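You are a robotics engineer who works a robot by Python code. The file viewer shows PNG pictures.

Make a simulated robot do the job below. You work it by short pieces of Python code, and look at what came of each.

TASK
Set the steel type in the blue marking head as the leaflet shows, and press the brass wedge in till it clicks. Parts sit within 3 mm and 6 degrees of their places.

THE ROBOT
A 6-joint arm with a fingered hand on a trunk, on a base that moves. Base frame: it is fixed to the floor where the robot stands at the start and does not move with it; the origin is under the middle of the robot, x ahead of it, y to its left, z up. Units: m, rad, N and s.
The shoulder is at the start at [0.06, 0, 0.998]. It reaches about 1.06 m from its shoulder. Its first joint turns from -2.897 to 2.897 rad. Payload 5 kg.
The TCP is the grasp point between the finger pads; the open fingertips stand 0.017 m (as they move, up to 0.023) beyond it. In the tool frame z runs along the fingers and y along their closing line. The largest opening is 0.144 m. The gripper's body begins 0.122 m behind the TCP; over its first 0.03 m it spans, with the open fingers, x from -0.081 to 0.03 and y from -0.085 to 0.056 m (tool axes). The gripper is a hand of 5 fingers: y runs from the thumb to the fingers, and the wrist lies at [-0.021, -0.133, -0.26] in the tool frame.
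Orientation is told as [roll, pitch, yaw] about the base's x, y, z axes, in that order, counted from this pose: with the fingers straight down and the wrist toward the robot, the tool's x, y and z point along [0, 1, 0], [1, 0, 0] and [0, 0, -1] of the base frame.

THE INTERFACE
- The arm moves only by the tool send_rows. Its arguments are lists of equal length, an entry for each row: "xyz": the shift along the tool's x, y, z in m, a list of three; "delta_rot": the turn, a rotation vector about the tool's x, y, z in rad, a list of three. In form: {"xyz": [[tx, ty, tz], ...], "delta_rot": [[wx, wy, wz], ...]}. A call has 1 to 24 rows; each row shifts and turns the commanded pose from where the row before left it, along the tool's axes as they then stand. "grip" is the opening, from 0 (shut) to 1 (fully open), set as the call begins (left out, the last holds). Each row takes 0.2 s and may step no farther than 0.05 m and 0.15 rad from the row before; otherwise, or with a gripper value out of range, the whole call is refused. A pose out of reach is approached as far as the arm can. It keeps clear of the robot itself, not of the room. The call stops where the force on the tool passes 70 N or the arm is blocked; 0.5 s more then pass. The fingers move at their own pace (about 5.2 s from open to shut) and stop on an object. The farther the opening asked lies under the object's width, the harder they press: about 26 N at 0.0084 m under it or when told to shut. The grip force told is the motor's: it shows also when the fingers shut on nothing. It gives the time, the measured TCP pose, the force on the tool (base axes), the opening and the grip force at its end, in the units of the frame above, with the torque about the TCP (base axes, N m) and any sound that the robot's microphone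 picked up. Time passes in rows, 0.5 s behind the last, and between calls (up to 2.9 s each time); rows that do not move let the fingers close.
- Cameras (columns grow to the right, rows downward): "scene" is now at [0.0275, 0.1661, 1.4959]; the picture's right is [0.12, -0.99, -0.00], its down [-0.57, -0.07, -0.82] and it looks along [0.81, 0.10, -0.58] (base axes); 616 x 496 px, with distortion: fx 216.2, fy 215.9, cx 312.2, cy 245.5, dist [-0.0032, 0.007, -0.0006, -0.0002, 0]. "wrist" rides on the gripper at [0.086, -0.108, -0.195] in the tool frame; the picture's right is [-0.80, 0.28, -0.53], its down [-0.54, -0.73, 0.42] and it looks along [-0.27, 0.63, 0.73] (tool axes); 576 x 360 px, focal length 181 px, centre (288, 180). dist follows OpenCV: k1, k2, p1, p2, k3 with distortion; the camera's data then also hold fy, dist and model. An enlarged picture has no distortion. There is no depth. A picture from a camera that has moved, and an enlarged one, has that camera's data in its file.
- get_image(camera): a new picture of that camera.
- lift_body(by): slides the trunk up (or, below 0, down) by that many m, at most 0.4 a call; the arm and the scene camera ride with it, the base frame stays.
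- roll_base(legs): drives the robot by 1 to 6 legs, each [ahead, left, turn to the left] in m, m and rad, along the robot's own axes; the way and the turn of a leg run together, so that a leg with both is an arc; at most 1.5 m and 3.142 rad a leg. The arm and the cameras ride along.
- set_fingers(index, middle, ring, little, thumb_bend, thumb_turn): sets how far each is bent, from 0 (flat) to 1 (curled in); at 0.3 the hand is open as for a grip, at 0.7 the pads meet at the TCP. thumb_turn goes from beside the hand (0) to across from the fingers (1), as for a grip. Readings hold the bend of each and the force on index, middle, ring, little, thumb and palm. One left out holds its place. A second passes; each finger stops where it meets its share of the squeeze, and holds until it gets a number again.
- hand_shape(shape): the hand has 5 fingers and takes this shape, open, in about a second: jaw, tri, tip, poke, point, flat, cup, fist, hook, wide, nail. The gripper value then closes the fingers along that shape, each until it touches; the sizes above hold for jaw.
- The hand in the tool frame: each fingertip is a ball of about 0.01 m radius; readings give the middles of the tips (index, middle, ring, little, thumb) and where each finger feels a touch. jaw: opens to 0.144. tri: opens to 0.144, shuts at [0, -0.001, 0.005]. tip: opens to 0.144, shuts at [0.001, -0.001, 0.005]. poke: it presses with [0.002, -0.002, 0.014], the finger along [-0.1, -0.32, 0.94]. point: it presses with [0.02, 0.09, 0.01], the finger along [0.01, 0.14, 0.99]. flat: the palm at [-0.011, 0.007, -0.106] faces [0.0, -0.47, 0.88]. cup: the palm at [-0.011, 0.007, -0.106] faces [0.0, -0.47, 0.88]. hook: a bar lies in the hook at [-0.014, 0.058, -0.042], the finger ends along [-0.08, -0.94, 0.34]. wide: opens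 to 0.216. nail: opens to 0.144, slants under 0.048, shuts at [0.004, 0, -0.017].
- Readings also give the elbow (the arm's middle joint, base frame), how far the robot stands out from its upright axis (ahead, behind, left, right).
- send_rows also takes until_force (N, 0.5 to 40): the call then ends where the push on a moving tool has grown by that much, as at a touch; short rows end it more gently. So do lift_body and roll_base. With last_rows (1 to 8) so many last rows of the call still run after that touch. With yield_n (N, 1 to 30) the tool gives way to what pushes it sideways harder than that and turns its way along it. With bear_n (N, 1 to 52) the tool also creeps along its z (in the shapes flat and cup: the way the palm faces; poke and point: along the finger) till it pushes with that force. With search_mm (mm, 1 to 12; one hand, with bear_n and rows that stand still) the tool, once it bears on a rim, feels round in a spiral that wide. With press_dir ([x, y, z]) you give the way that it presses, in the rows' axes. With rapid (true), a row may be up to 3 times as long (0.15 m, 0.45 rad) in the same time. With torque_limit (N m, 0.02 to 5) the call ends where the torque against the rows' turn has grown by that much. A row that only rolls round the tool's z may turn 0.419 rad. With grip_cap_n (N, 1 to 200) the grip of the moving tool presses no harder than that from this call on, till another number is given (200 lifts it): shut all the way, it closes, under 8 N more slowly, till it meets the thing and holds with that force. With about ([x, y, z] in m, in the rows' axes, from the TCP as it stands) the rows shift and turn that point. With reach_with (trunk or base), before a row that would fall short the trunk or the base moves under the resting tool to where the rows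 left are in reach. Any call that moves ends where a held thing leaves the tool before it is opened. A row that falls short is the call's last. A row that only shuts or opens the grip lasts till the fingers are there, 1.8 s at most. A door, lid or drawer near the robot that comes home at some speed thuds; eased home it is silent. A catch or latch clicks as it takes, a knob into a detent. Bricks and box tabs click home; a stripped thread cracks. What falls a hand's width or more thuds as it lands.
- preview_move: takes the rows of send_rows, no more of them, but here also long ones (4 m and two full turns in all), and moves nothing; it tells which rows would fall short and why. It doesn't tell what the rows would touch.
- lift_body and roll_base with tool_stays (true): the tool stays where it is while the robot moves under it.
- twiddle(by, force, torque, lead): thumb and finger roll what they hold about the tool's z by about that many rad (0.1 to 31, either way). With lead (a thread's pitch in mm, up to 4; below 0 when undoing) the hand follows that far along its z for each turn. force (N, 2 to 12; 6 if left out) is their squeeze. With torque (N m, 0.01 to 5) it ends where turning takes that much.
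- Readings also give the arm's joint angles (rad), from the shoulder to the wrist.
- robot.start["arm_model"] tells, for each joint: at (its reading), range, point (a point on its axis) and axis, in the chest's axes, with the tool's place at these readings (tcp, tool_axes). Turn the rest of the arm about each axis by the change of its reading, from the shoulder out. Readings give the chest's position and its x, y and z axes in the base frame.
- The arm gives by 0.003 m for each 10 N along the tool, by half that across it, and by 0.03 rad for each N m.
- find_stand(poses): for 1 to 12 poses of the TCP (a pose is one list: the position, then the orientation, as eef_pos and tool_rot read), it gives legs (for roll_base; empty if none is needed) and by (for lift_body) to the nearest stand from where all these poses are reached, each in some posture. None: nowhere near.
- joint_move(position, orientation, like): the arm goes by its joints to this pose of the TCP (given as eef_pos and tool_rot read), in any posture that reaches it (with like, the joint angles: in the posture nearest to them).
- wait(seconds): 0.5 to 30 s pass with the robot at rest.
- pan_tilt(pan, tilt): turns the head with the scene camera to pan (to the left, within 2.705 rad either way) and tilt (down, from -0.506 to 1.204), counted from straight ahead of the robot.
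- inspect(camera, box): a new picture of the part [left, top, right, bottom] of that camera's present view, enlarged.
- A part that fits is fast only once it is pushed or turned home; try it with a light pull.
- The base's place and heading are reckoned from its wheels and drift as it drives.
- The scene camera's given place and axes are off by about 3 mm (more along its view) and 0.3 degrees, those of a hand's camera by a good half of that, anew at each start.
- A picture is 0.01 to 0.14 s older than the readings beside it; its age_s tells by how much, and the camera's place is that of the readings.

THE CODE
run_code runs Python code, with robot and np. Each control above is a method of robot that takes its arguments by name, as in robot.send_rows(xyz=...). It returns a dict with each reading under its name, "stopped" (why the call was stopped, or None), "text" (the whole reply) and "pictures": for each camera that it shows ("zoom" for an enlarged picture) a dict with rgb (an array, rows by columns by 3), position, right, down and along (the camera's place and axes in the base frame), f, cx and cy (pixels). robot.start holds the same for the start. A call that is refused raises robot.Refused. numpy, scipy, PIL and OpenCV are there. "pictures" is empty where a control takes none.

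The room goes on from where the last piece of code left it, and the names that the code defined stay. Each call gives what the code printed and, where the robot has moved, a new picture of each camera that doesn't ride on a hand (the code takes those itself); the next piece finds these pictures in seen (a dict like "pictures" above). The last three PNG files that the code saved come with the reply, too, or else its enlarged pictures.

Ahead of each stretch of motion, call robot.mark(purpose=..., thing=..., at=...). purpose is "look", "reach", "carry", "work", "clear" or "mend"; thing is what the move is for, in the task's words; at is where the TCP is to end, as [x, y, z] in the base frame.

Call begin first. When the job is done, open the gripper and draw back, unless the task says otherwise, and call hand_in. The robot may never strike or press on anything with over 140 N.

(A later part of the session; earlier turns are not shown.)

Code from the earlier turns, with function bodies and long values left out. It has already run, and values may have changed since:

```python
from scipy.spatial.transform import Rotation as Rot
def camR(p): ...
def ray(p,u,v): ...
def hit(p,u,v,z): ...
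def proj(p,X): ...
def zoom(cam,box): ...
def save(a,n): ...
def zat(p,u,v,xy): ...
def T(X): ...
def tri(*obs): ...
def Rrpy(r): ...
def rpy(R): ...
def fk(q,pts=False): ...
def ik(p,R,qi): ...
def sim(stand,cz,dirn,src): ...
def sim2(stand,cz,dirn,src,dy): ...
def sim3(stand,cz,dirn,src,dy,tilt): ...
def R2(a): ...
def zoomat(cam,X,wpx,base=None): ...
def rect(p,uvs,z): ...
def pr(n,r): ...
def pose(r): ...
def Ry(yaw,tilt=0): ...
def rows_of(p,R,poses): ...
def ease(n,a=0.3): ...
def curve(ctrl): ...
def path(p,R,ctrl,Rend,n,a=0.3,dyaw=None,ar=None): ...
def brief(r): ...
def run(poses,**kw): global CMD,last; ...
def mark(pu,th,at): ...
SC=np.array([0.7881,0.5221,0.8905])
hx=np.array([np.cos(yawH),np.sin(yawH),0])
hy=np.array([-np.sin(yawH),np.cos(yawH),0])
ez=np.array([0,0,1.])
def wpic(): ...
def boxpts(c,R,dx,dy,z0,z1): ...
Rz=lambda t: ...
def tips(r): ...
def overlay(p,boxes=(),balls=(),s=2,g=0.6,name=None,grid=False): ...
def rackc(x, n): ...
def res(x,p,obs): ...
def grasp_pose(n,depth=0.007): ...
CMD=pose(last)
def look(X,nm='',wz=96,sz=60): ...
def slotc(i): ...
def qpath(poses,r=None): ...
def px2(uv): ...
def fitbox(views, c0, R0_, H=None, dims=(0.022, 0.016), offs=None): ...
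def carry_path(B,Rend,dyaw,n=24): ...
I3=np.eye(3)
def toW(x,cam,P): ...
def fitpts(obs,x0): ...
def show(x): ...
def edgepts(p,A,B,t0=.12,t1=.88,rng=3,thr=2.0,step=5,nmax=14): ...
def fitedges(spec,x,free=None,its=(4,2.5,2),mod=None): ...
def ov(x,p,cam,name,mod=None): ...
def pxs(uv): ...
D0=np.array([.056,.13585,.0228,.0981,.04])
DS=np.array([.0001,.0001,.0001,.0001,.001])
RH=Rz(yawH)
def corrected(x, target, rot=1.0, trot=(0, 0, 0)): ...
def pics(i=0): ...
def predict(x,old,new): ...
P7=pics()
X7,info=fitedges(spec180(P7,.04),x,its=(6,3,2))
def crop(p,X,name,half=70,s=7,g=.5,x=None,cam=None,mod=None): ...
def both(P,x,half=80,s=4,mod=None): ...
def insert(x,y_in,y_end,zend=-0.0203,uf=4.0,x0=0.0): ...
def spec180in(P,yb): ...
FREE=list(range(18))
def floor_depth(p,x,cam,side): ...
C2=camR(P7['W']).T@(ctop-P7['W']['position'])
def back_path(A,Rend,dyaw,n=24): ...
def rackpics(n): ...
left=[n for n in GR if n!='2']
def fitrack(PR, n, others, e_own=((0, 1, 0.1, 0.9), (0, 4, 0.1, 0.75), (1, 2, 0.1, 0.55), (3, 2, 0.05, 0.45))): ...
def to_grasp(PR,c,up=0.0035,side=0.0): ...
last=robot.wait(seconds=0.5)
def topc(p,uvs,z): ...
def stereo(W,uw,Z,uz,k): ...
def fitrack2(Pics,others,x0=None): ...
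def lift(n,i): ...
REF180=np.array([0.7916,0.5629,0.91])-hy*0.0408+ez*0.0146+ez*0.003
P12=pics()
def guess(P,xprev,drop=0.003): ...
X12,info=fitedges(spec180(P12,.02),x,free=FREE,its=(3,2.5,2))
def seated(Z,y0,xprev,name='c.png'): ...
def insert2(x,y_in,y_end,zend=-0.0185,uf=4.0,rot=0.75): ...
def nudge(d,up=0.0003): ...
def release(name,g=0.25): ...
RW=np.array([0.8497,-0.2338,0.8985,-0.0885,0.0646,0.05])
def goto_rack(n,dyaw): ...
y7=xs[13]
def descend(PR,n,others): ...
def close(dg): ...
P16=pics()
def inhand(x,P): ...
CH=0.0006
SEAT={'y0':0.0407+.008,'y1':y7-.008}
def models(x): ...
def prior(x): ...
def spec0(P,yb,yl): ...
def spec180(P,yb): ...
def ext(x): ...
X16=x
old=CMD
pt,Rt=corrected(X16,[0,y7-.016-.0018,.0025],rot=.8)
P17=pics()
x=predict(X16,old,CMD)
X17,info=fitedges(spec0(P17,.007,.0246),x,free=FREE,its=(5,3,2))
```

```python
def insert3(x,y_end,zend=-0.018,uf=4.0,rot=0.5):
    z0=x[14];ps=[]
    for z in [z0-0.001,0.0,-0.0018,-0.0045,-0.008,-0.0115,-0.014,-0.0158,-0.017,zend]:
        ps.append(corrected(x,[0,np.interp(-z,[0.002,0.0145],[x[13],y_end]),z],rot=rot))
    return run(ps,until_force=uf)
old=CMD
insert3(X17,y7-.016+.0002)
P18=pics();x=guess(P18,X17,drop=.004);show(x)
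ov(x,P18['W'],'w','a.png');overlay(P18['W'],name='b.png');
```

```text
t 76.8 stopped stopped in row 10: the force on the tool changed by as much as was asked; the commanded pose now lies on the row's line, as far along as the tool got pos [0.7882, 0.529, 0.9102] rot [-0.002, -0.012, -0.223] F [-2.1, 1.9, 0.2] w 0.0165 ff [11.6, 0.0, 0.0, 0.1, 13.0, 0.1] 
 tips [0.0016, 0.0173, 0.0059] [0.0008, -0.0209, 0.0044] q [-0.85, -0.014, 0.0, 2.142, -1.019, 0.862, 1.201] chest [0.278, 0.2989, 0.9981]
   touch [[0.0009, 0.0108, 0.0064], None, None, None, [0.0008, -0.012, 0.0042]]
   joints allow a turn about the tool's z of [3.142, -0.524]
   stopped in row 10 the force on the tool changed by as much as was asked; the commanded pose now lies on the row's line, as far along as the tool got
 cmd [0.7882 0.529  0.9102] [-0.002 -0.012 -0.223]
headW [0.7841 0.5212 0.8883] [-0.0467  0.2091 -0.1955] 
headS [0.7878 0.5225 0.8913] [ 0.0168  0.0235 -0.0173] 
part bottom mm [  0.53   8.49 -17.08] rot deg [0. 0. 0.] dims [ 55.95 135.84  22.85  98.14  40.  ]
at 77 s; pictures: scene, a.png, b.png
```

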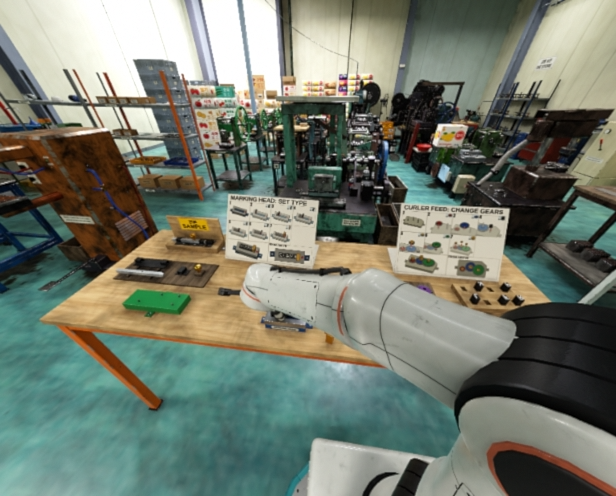

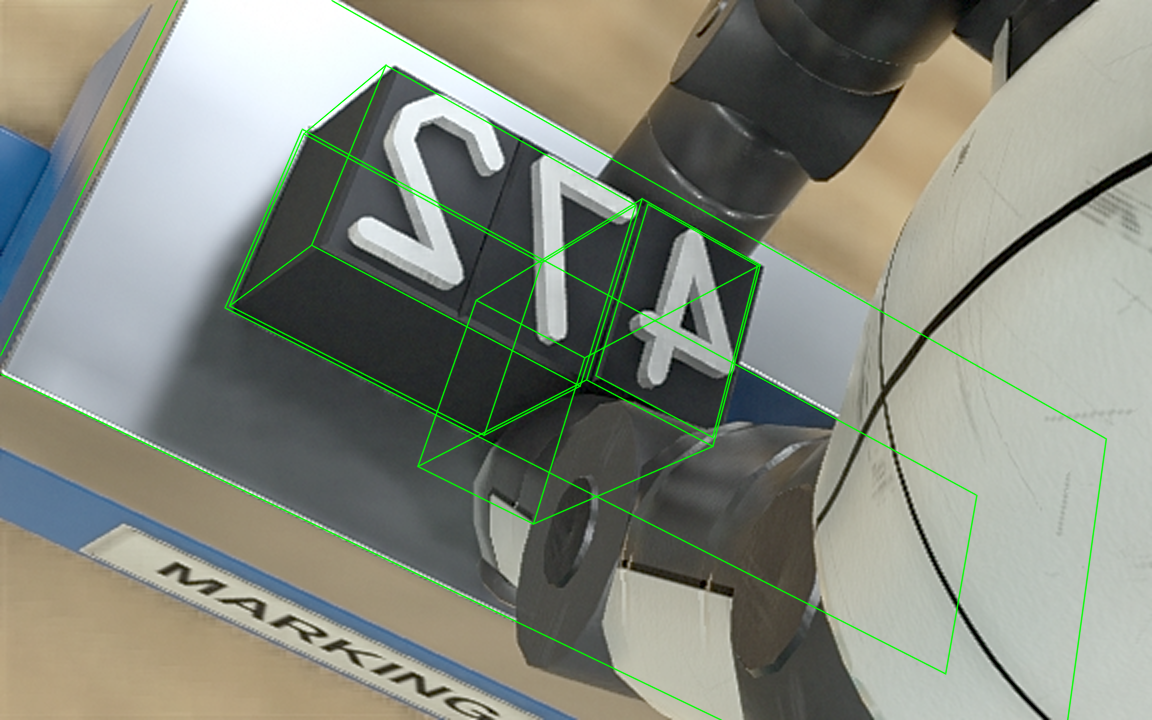

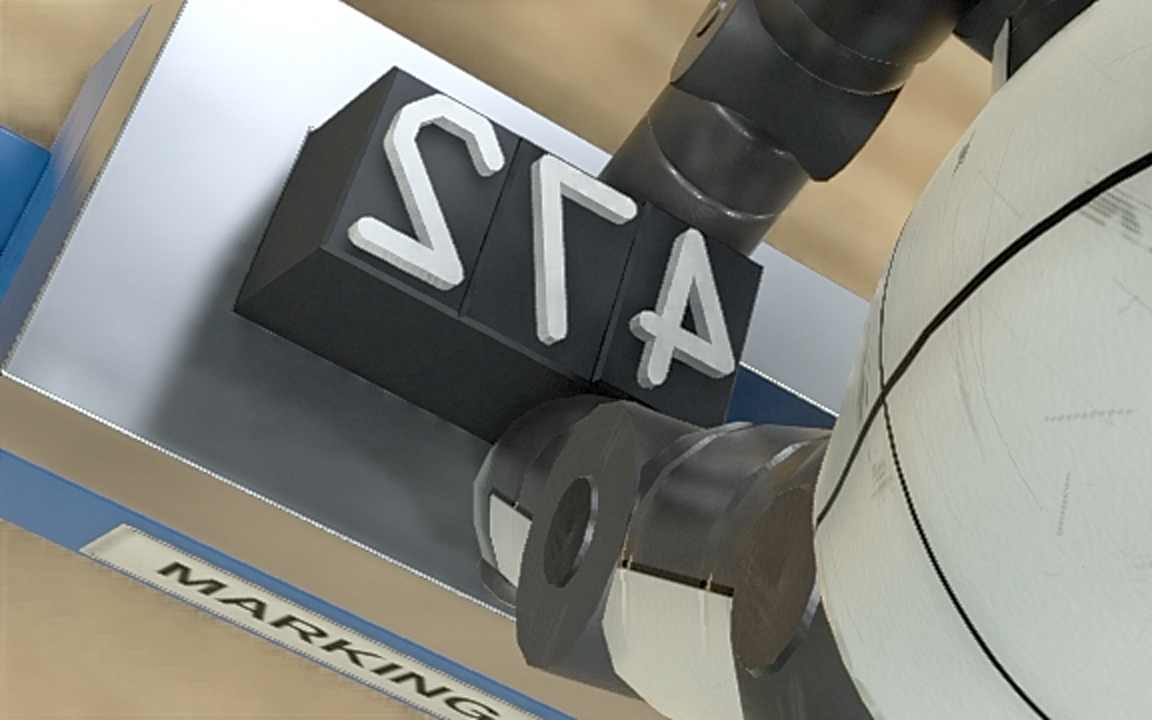

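```python
def cmd_rot(old,x,rot): return Rot.from_rotvec(RH@(-x[15:18]*rot)).as_matrix()@old[1]
CMD=(CMD[0]+[0.0008,0.0003,0],cmd_rot(old,X17,.5));REL4=CMD
release('steel type 4')
P19=pics();overlay(P19['W'],name='a.png')
assert last['grip_width']>0.03 and max(last['finger forces'])<1
left.remove('4')
PR=goto_rack('R',0.)
bx=[boxpts(rackc(RW,n),Rz(RW[3]),.022,.016,0,-.03) for n in left]
overlay(PR['W'],bx,name='b.png')
ZH=zoomat('scene',SC,56);xs=seated(ZH,.0086,X17)
```

```text
t 79.4 stopped None pos [0.7876, 0.5295, 0.9449] rot [-0.004, -0.012, -0.223] F [0.5, 0.1, -0.6] w 0.036 ff [0.0, 0.0, 0.0, 0.0, 0.0, 0.1] 
 tips [0.0001, 0.0298, 0.006] [-0.0002, -0.0305, 0.0043] q [-0.853, -0.061, 0.0, 2.096, -0.979, 0.941, 1.091] chest [0.2781, 0.2988, 0.9981]
   joints allow a turn about the tool's z of [3.142, -0.524]
 cmd [0.789  0.5293 0.9452] [-0.0032 -0.0148 -0.2247]
0.04677194451813598 0.005123649580915979
[-0.8416 -0.3813  0.      0.9477 -0.977   0.6923 -1.4553  0.    ] [0.8785 0.7849 0.     2.2794 0.3185 1.2432 1.0848 0.    ]
t 85.4 stopped None pos [0.8135, -0.3061, 0.934] rot [-0.005, 0.005, -0.137] F [-0.8, 0.2, 0.1] w 0.036 ff [0.0, 0.0, 0.0, 0.0, 0.0, 0.0] 
 tips [0.0001, 0.0298, 0.006] [-0.0002, -0.0305, 0.0043] q [0.873, 0.77, 0.0, 0.965, 0.229, 1.239, -1.452] chest [0.2785, 0.2949, 0.9983]
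   joints allow a turn about the tool's z of [2.269, -0.349]
 cmd [ 0.8139 -0.3065  0.934 ] [ 0.    0.   -0.14]
[[0.0001, 0.0298, 0.006], [-0.0118, -0.0053, -0.0673], [-0.0346, -0.01, -0.0782], [-0.0513, -0.0109, -0.0883], [-0.0002, -0.0305, 0.0043]]
seated [  0.     8.65 -17.29] [((1, 5), 10, 0.01, 0.21), ((5, 6), 3, 0.0, 0.04), ((2, 3), 8, -0.04, 0.08)]
at 85 s; pictures: scene, a.png, b.png, c.png
```

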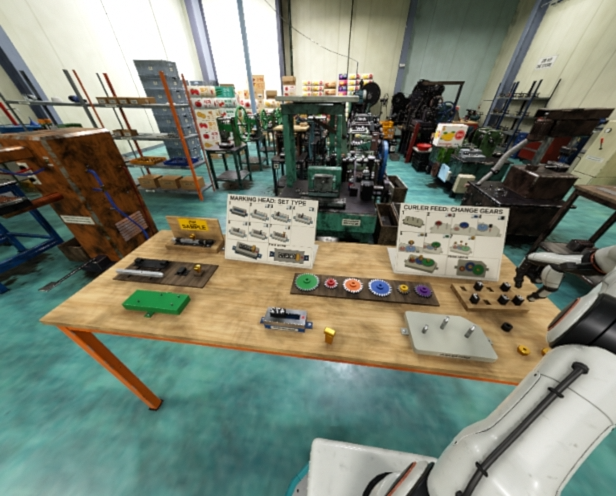

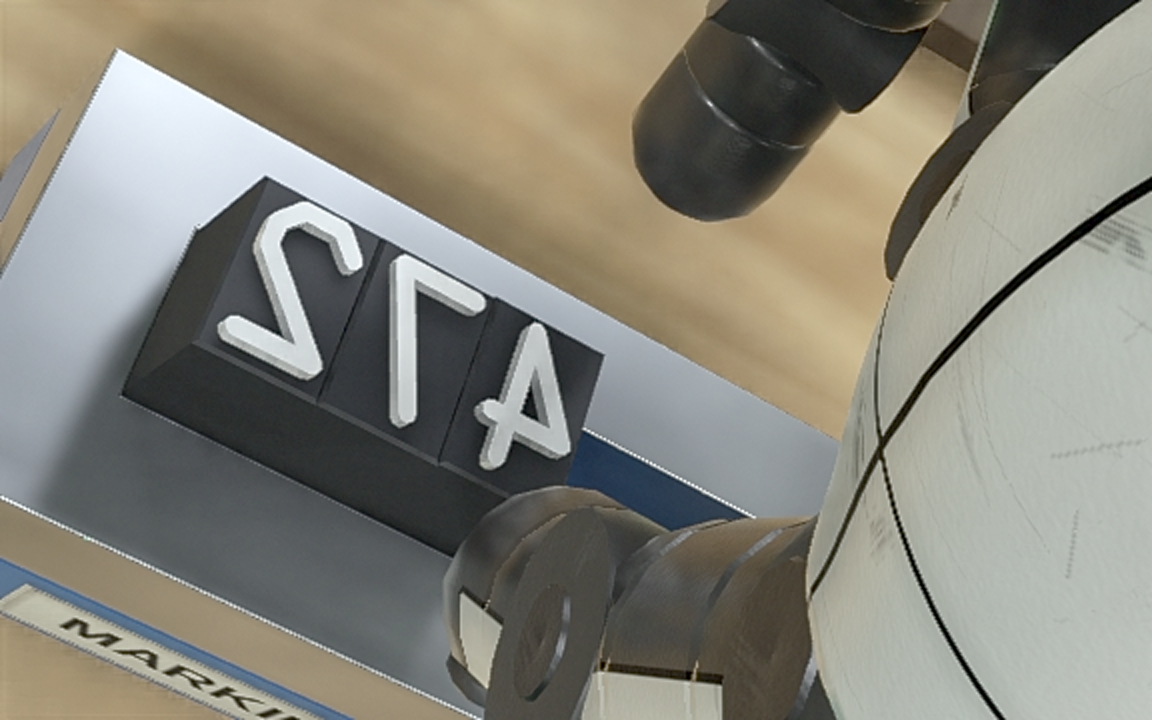

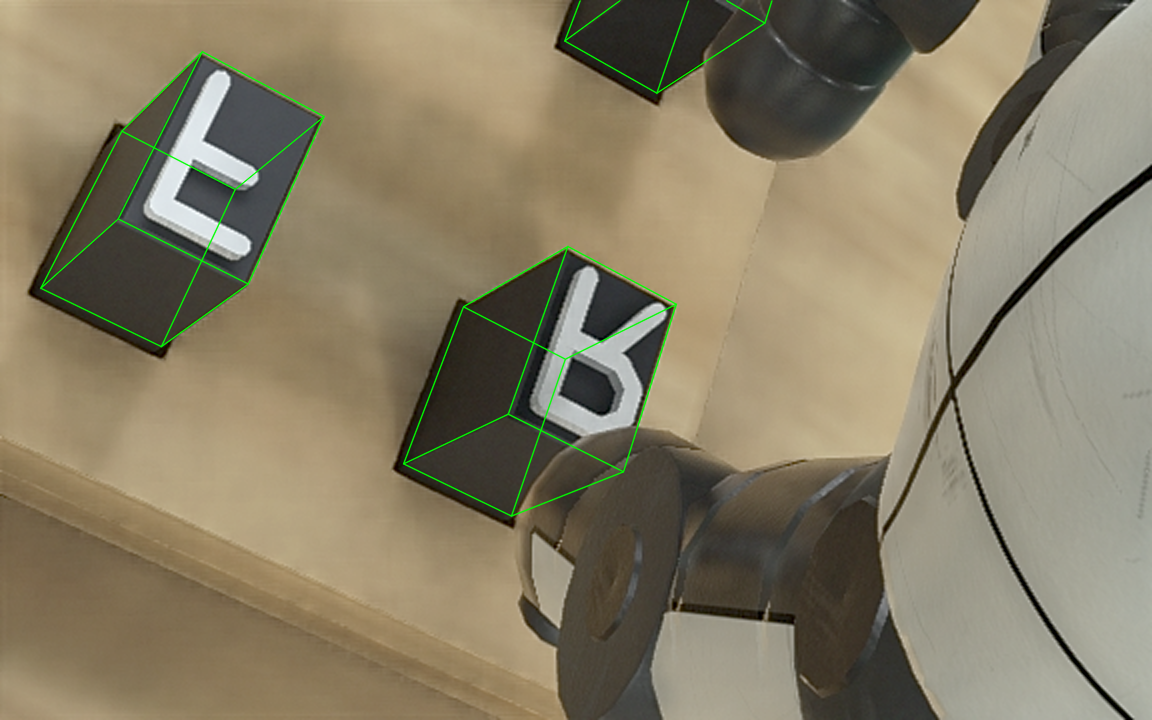

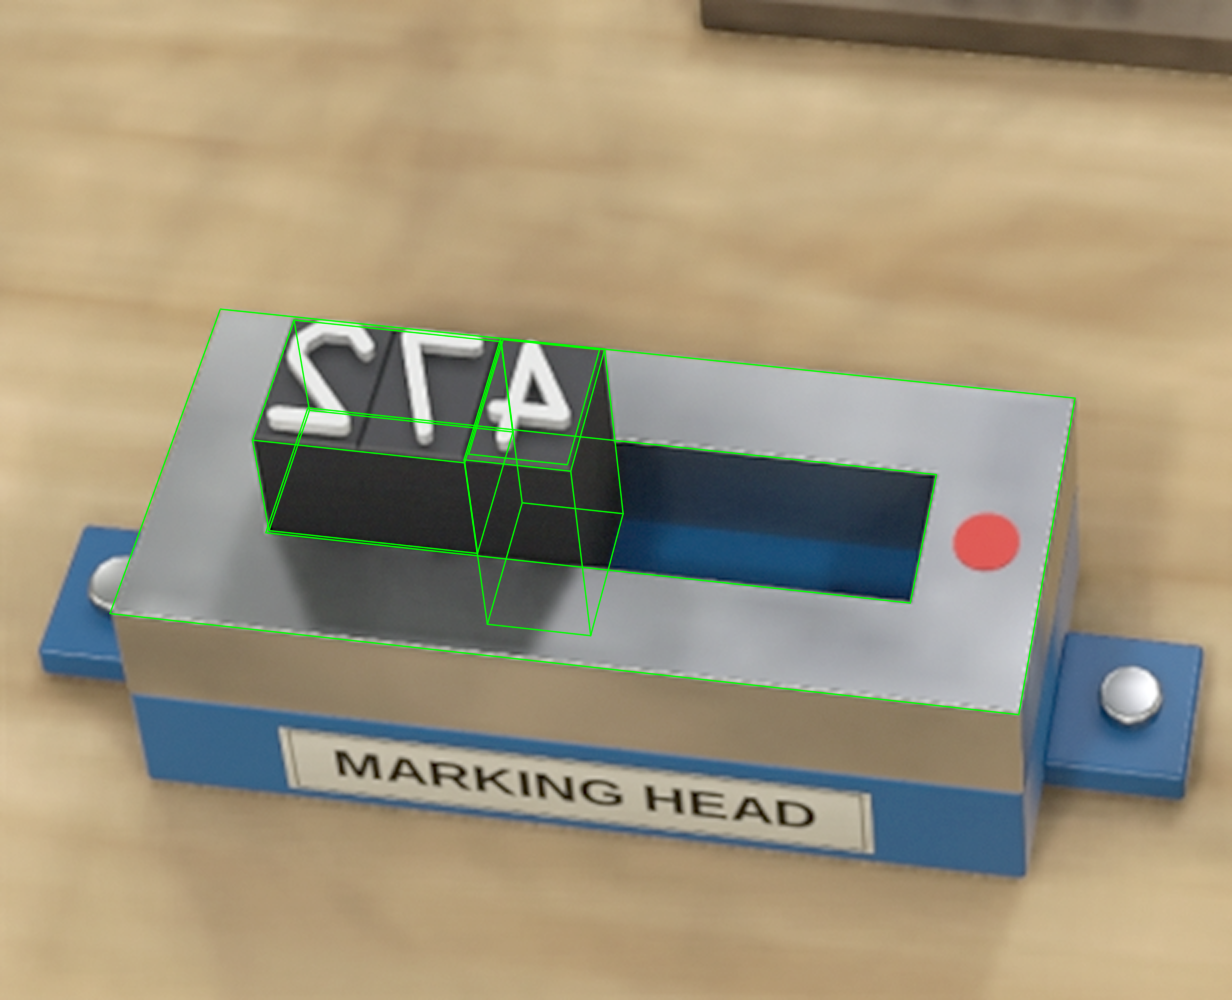

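```python
y4=xs[13];SEAT['y1']=y4-.008
dg=descend(PR,'R',['F','R'])
close(dg)
assert min(last['finger forces'][0],last['finger forces'][4])>8 and 0.0145<last['grip_width']<0.022
W20,Z20=lift('R',3)
```

```text
[ 0.8495 -0.2337  0.8984 -0.0908  0.0221  0.0161] 0.0912525698539946
dg [-0.001  -0.0006 -0.0378]
t 87.0 stopped None pos [0.8134, -0.3053, 0.8978] rot [-0.001, 0.007, -0.137] F [0.0, -0.1, -0.4] w 0.036 ff [0.1, 0.0, 0.0, 0.0, 0.0, 0.0] 
 tips [0.0001, 0.0298, 0.006] [-0.0002, -0.0305, 0.0043] q [0.873, 0.785, 0.0, 1.028, 0.283, 1.159, -1.478] chest [0.2786, 0.2948, 0.9983]
   joints allow a turn about the tool's z of [2.269, -0.349]
 cmd [ 0.8129 -0.3071  0.8962] [ 0.    0.   -0.14]
[ 0.8489 -0.2339  0.8992 -0.0899  0.0221  0.0161] 0.12444164312415804
left over [-0.0004 -0.0004  0.0001]
t 89.1 stopped None pos [0.8134, -0.3053, 0.8975] rot [-0.002, 0.007, -0.136] F [0.2, 0.1, -0.3] w 0.0177 ff [10.6, 0.0, 0.1, 0.0, 10.3, 0.1] 
 tips [0.0004, 0.0164, 0.0062] [0.0003, -0.0208, 0.0036] q [0.873, 0.785, 0.0, 1.031, 0.284, 1.155, -1.48] chest [0.2786, 0.2948, 0.9983]
   mean force [0.21, -0.02, 0.24]
   touch [[0.0004, 0.0102, 0.0061], None, None, None, [0.0013, -0.0122, 0.0042]]
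   joints allow a turn about the tool's z of [2.269, -0.349]
 cmd [ 0.8129 -0.3071  0.8962] [ 0.    0.   -0.14]
t 91.4 stopped None pos [0.8055, -0.3033, 0.9661] rot [-0.004, 0.006, -0.137] F [-0.8, -0.6, -0.7] w 0.0177 ff [10.3, 0.1, 0.1, 0.1, 10.3, 0.0] 
 tips [0.0004, 0.0164, 0.0062] [0.0003, -0.0208, 0.0036] q [0.883, 0.744, 0.0, 0.93, 0.19, 1.309, -1.45] chest [0.2786, 0.2948, 0.9983]
   touch [[0.0017, 0.0104, 0.006], None, None, None, [0.0015, -0.0114, 0.0044]]
   joints allow a turn about the tool's z of [2.094, -0.349]
 cmd [ 0.805  -0.3058  0.9662] [ 0.    0.   -0.14]
at 91 s; pictures: scene, c.png, a.png, b.png
```

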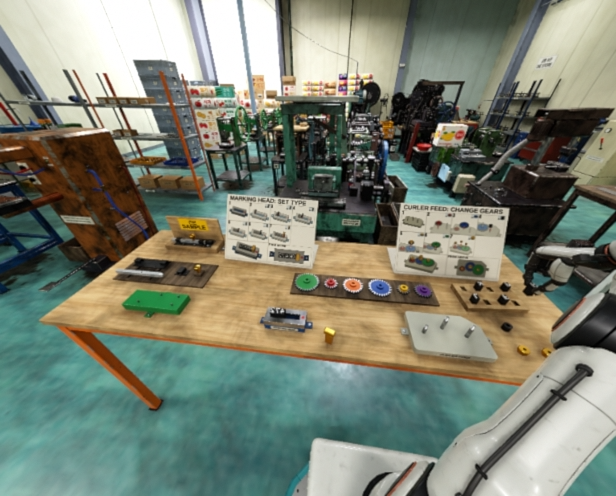

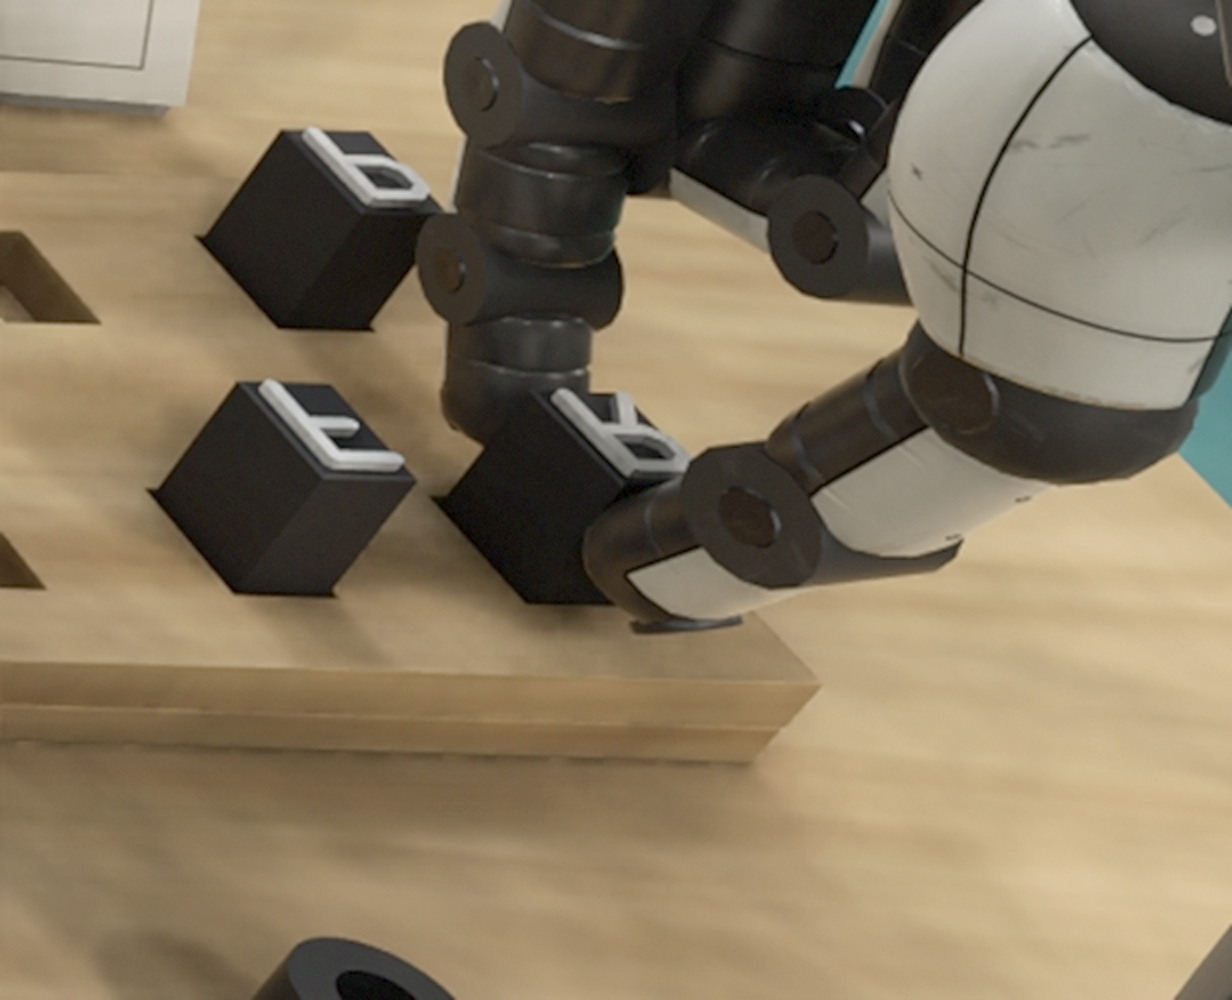

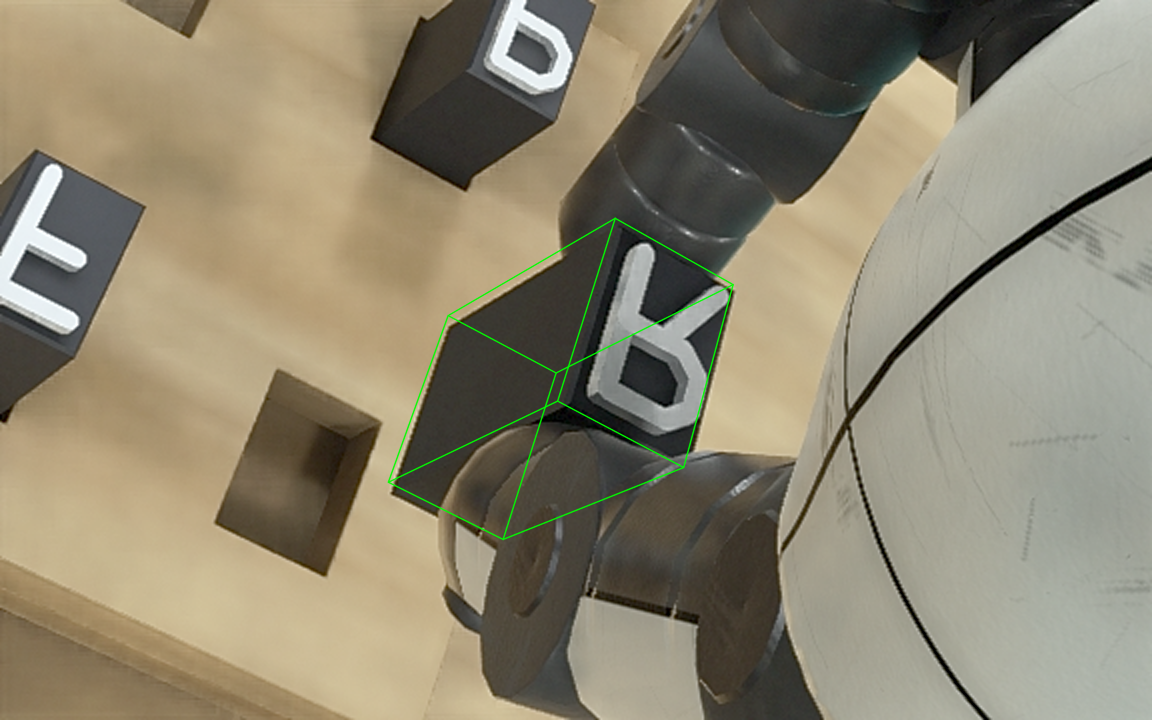

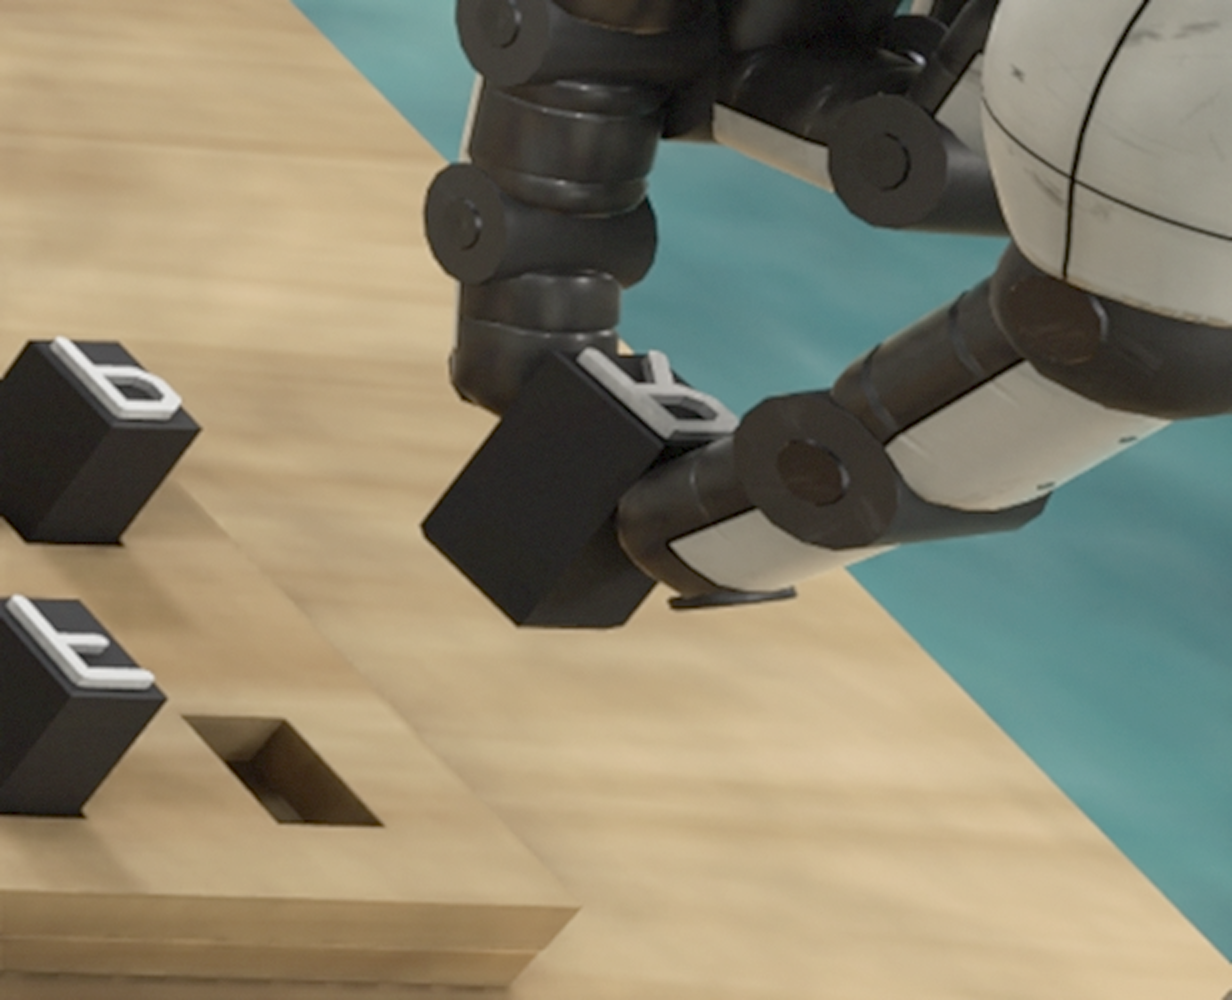

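```python
B=REF180+hy*(-0.0145)+ez*0.010-hx*0.0005
Rend=Rrpy([0.004,-0.003,2.905])
PP=carry_path(B,Rend,-np.pi)
x,d=rows_of(*CMD,PP);print(np.linalg.norm(x,axis=1).max(),np.linalg.norm(d,axis=1).max())
Q=qpath(PP);print(Q.min(0),Q.max(0));assert Q[:,5].max()<2.8
run(PP)
P21=pics()
X12e=np.r_[X12[:23],X17[23:]];X12e[:6]=[0.7846,0.5225,0.8895,0,-.002,-.005]
x=guess(P21,X12e,drop=.004);show(x)
X21,info=fitedges(spec180(P21,x[13]),x,free=FREE,its=(6,3,2));show(X21);print([i for i in info if i[1][0]=='t'],inhand(X21,P21))
both(P21,X21);ov(X21,P21['W'],'w','c.png')
```

```text
0.04570047741175413 0.14663651705039207
[-0.5436 -0.0513  0.      0.9879 -1.2157  0.7471 -1.4063  0.    ] [0.8829 0.7082 0.     1.91   0.2126 2.5277 2.8902 0.    ]
t 97.2 stopped None pos [0.7805, 0.5106, 0.9369] rot [0.007, -0.007, 2.903] F [-0.1, -0.1, -0.8] w 0.0164 ff [10.0, 0.0, 0.0, 0.1, 10.0, 0.1] 
 tips [0.0004, 0.0164, 0.0062] [0.0003, -0.0208, 0.0036] q [-0.525, 0.536, 0.0, 1.34, -0.483, 2.29, 2.889] chest [0.2788, 0.2989, 0.9976]
   touch [[0.0009, 0.0088, 0.0057], None, None, None, [-0.0002, -0.0124, 0.0034]]
   joints allow a turn about the tool's z of [0.0, -3.665]
 cmd [0.7817 0.5085 0.9376] [ 0.004 -0.003  2.905]
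headW [0.7846 0.5225 0.8895] [ 0.     -0.1146 -0.2865] 
headS [0.7883 0.5224 0.8908] [0.3618 0.0908 0.0226] 
part bottom mm [ -2.37 -11.72   8.22] rot deg [0. 0. 0.] dims [ 55.95 135.84  22.85  98.14  40.  ]
headW [0.7843 0.5232 0.8904] [ 0.005  -0.0674 -0.4017] 
headS [0.7886 0.5223 0.8907] [ 0.3116  0.0298 -0.2743] 
part bottom mm [ -0.96 -12.29   8.86] rot deg [-0.49  0.29 -0.47] dims [ 55.95 135.84  22.85  98.14  40.  ]
[('w', 'type', (2, 3), 5, -0.39, 0.72), ('w', 'type', (2, 6), 12, -0.17, 0.17), ('w', 'type', (6, 5), 13, -0.14, 0.12), ('w', 'type', (1, 5), 3, -0.31, 0.97), ('w', 'type', (1, 5), 5, -0.05, 0.17), ('w', 'type', (3, 0), 11, -0.05, 0.39), ('w', 'type', (5, 4), 4, -0.08, 0.13), ('w', 'ttop', (2, 1), 13, 0.01, 0.03), ('s', 'type', (1, 5), 11, -0.02, 0.15), ('s', 'type', (5, 6), 9, -0.27, 0.13), ('s', 'type', (2, 6), 5, -0.42, 0.96), ('s', 'type', (6, 7), 3, -0.49, 0.13)] [ 1.0923  0.1989 -3.0463]
at 97 s; pictures: scene, a.png, b.png, c.png
```

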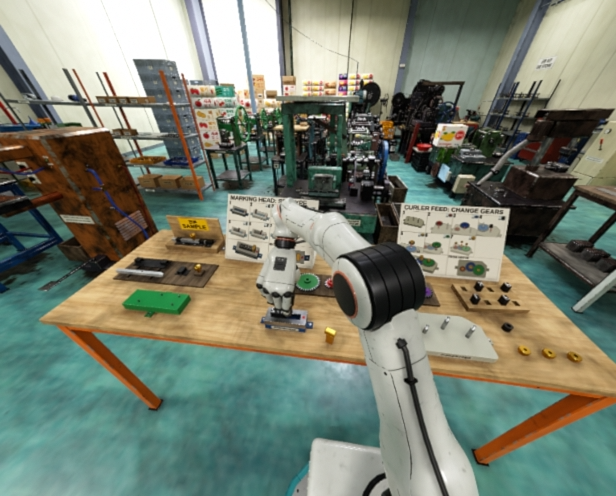

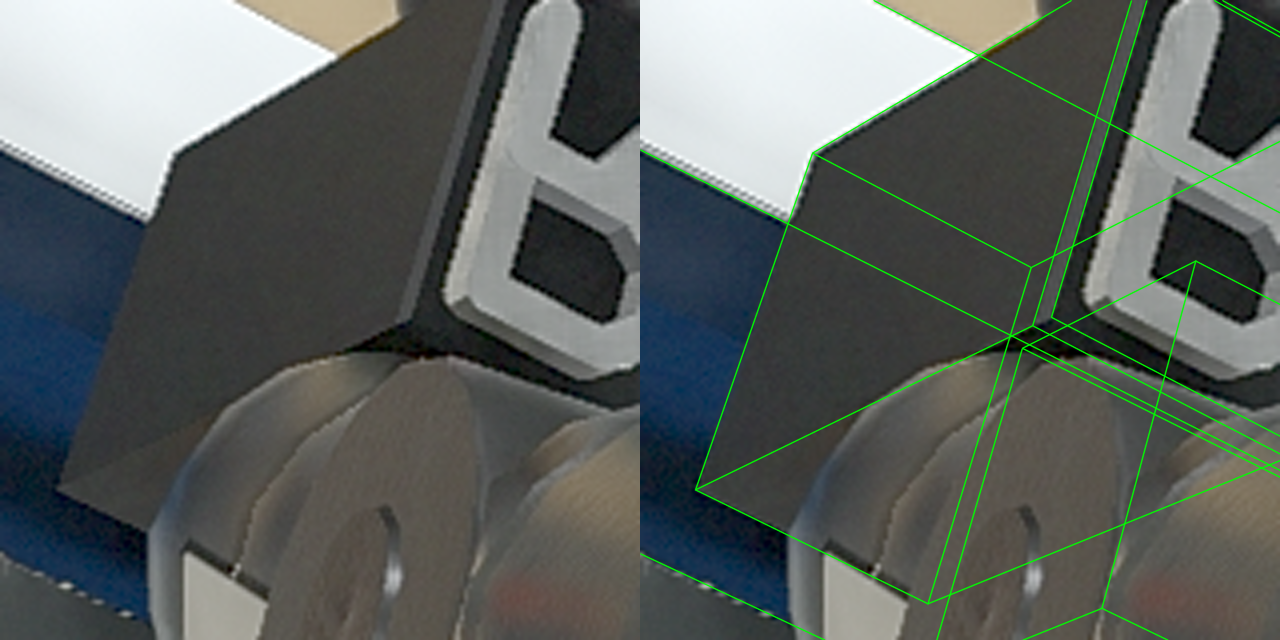

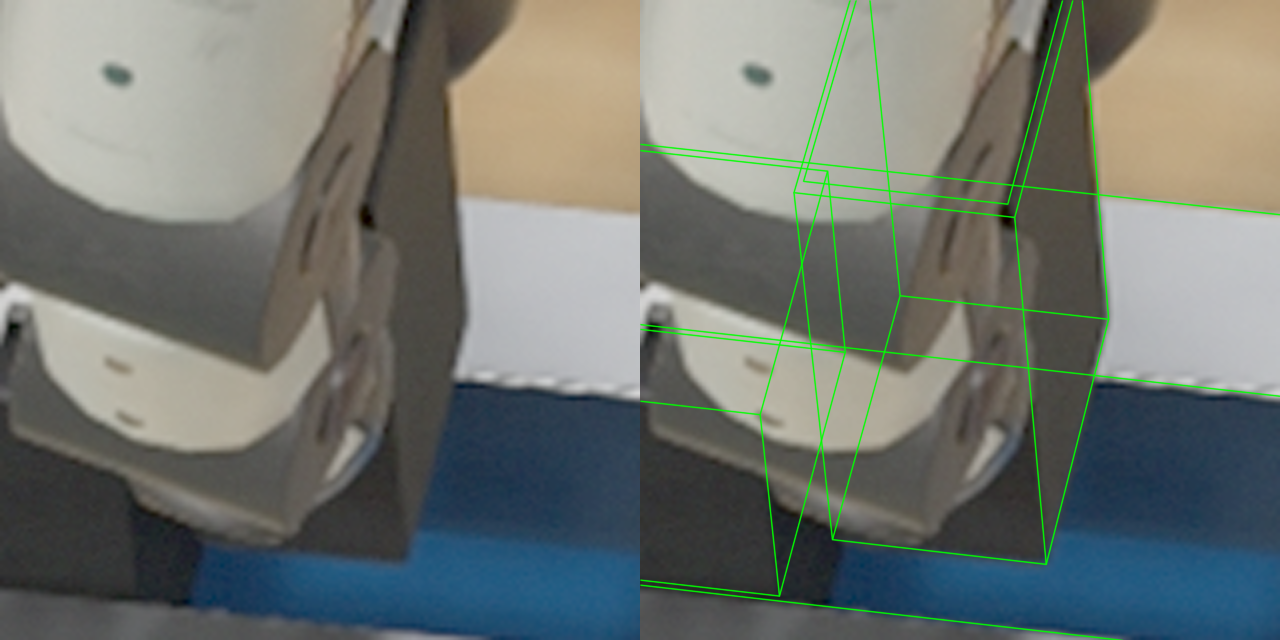

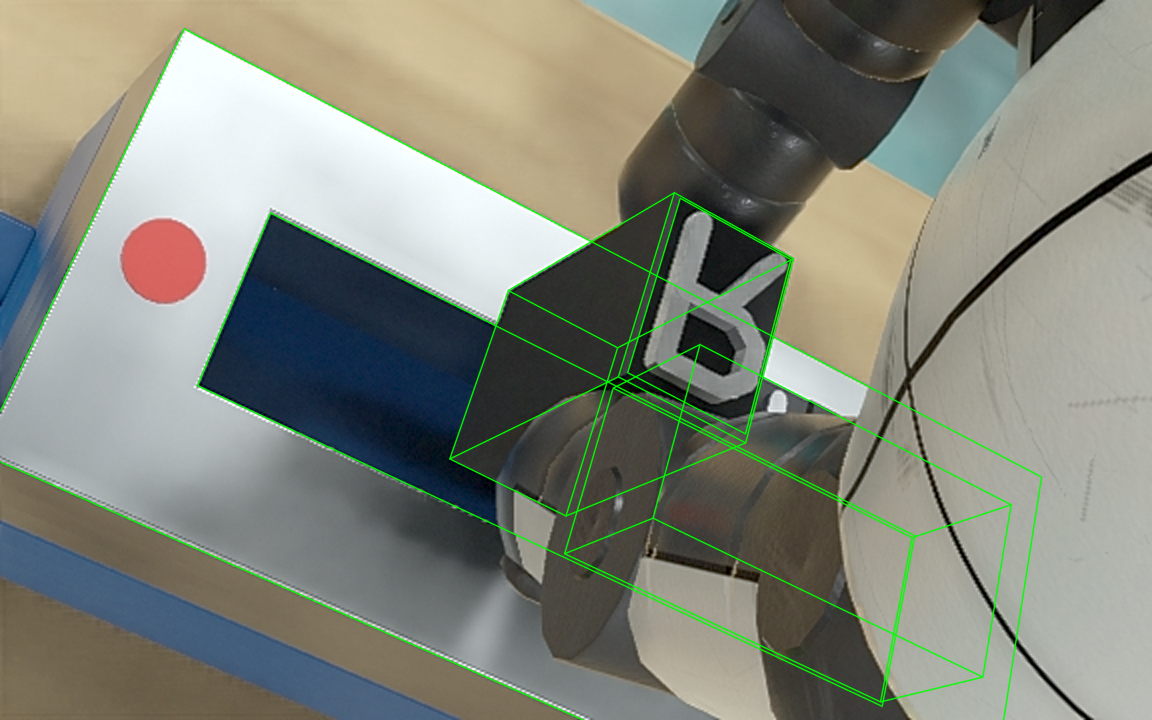

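```python
old=CMD
insert2(X21,y4-.016-.0016,y4-.016+.0003,zend=-0.0175,rot=0.6)
P22=pics();x=guess(P22,X21,drop=.003);x[12]+=.001;show(x)
ov(x,P22['W'],'w','a.png');overlay(P22['W'],name='b.png');ov(x,P22['Z'],'s','c.png')
```

```text
t 100.0 stopped None pos [0.7825, 0.5142, 0.9112] rot [-0.001, -0.002, 2.913] F [0.0, 0.8, -1.4] w 0.0163 ff [10.1, 0.1, 0.0, 0.0, 9.9, 0.0] 
 tips [0.0004, 0.0164, 0.0062] [0.0003, -0.0208, 0.0036] q [-0.531, 0.559, 0.0, 1.365, -0.433, 2.206, 2.918] chest [0.2788, 0.299, 0.9976]
   touch [[0.0011, 0.0087, 0.0062], None, None, None, [0.0001, -0.0132, 0.0035]]
   joints allow a turn about the tool's z of [0.0, -3.491]
 cmd [0.7834 0.5133 0.9112] [-0.0013 -0.0003  2.91  ]
headW [0.7843 0.5232 0.8904] [ 0.005  -0.0674 -0.4017] 
headS [0.7886 0.5223 0.8907] [ 0.3116  0.0298 -0.2743] 
part bottom mm [  0.03  -9.99 -17.61] rot deg [0. 0. 0.] dims [ 55.95 135.84  22.85  98.14  40.  ]
at 100 s; pictures: scene, a.png, b.png, c.png
```

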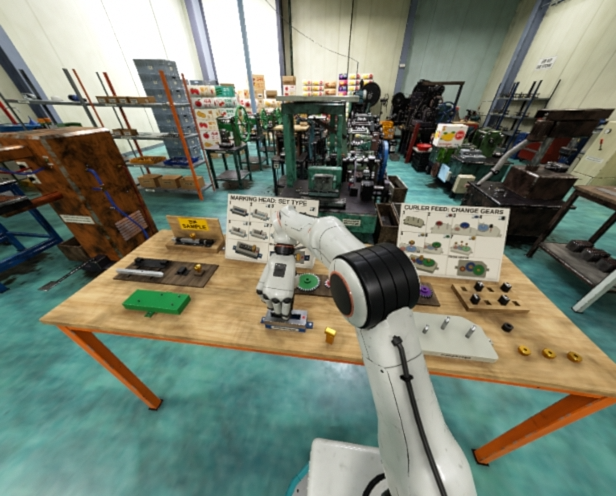

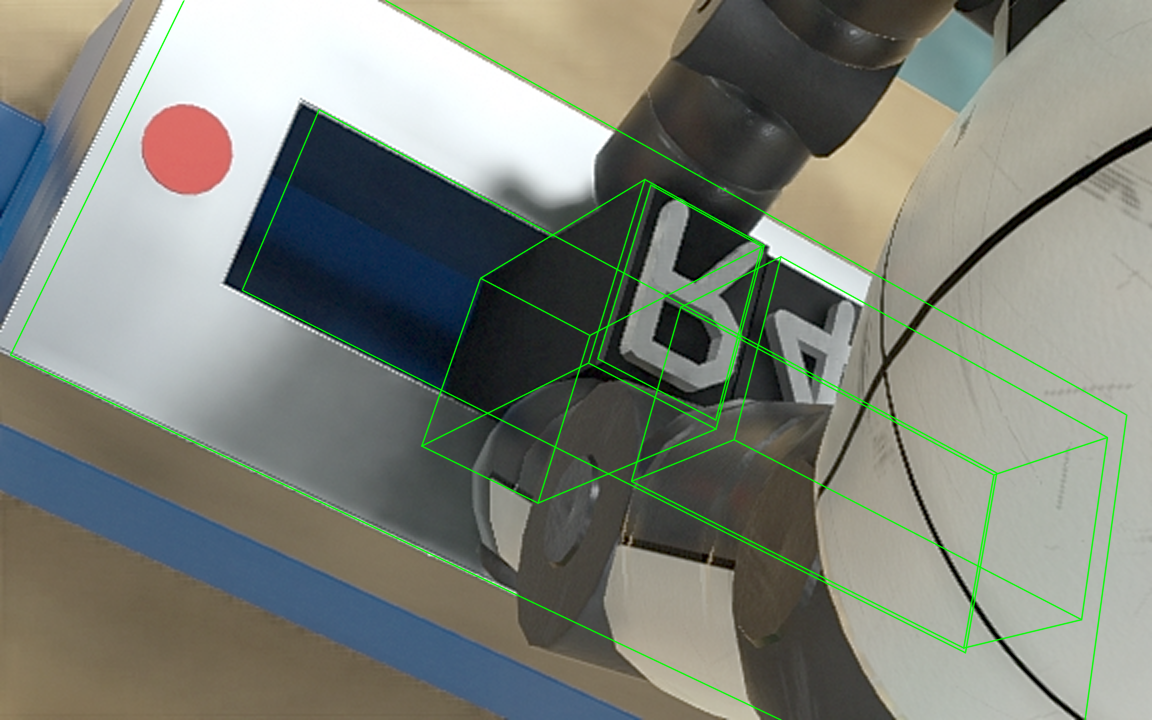

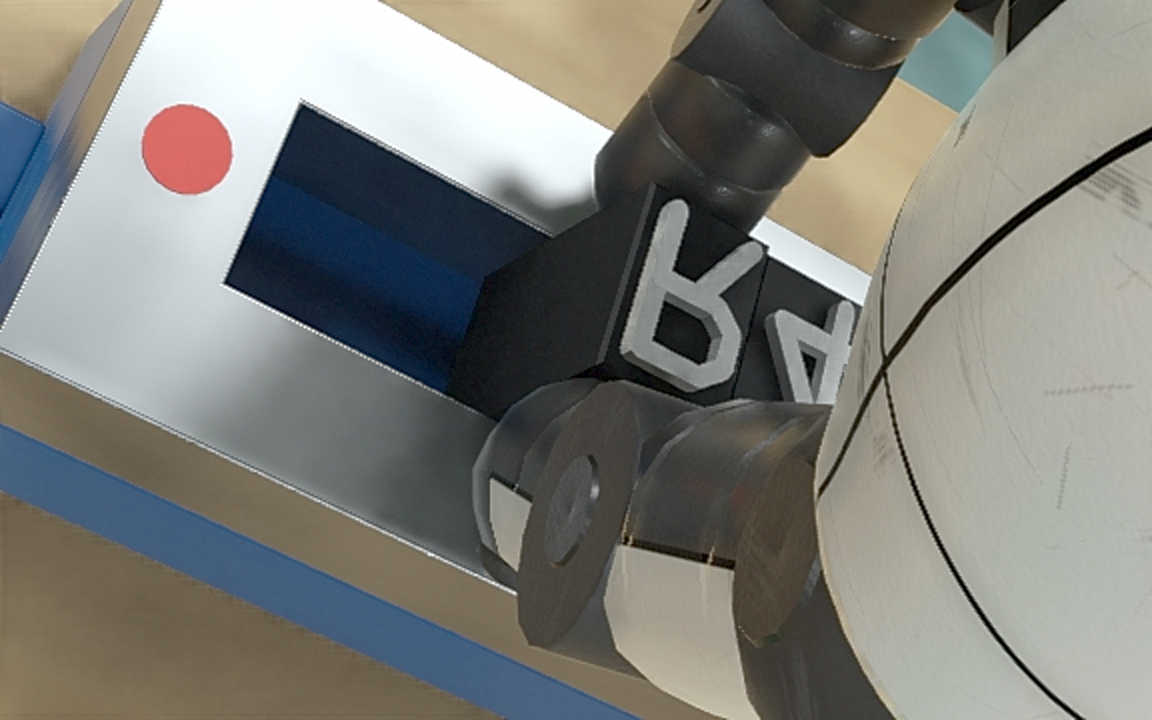

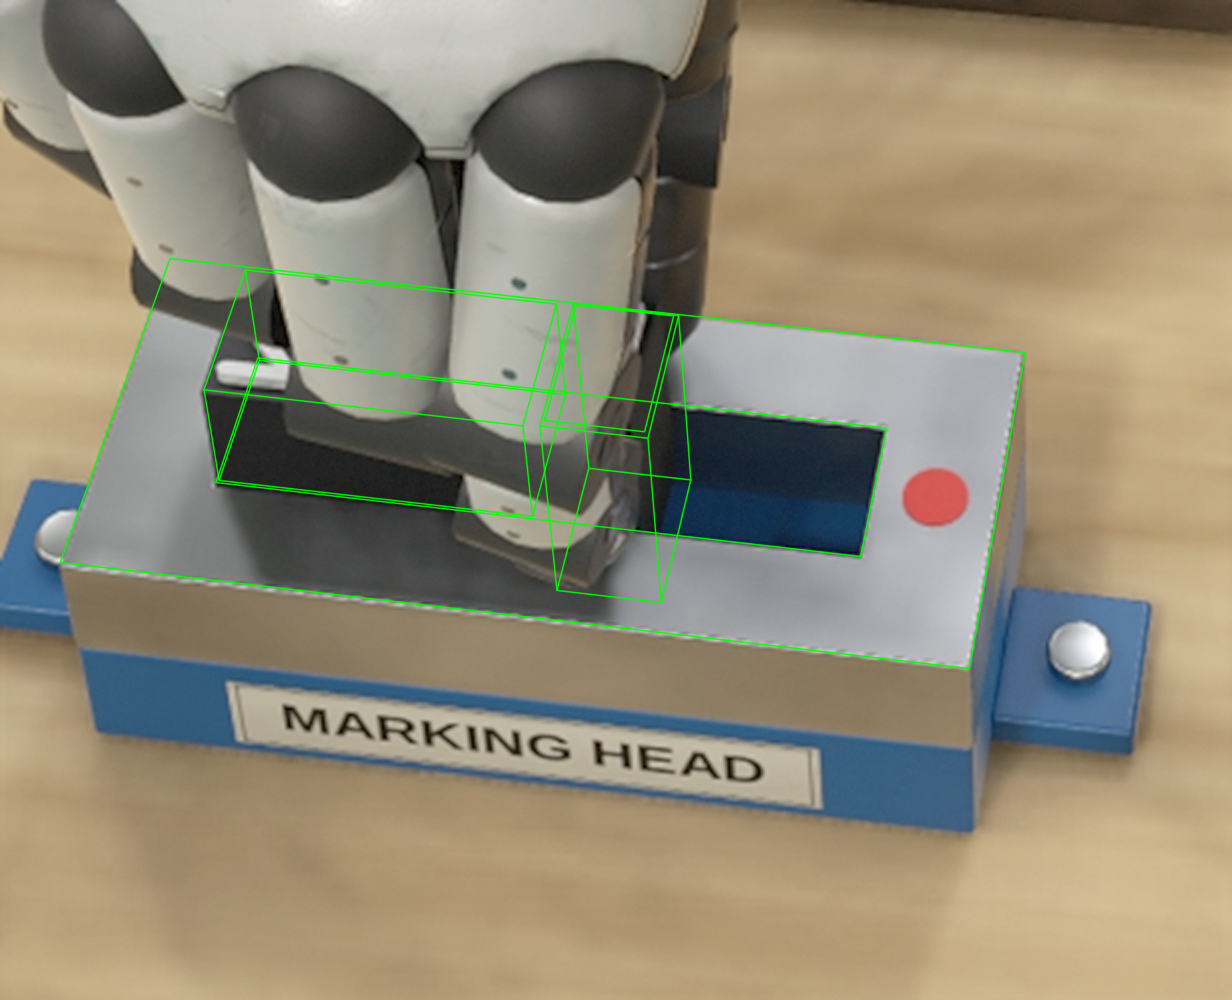

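```python
release('steel type R')
P23=pics();overlay(P23['W'],name='a.png')
WC=np.array([0.7134,0.3842,0.88])
Ww=zoomat('wrist',WC-hx*.003,96);overlay(Ww,name='b.png',g=.8)
Zw=zoomat('scene',WC,32);overlay(Zw,name='c.png',g=.8);
```

```text
t 102.7 stopped None pos [0.7813, 0.5146, 0.9452] rot [-0.001, 0.0, 2.913] F [0.1, 0.5, -0.2] w 0.0358 ff [0.0, 0.1, 0.1, 0.0, 0.1, 0.0] 
 tips [0.0003, 0.0285, 0.0065] [-0.0004, -0.0297, 0.0044] q [-0.532, 0.534, 0.0, 1.316, -0.499, 2.318, 2.871] chest [0.2787, 0.2989, 0.9976]
   joints allow a turn about the tool's z of [0.0, -3.665]
 cmd [0.7834 0.5133 0.9462] [-0.0013 -0.0003  2.91  ]
at 103 s; pictures: scene, a.png, b.png, c.png
```

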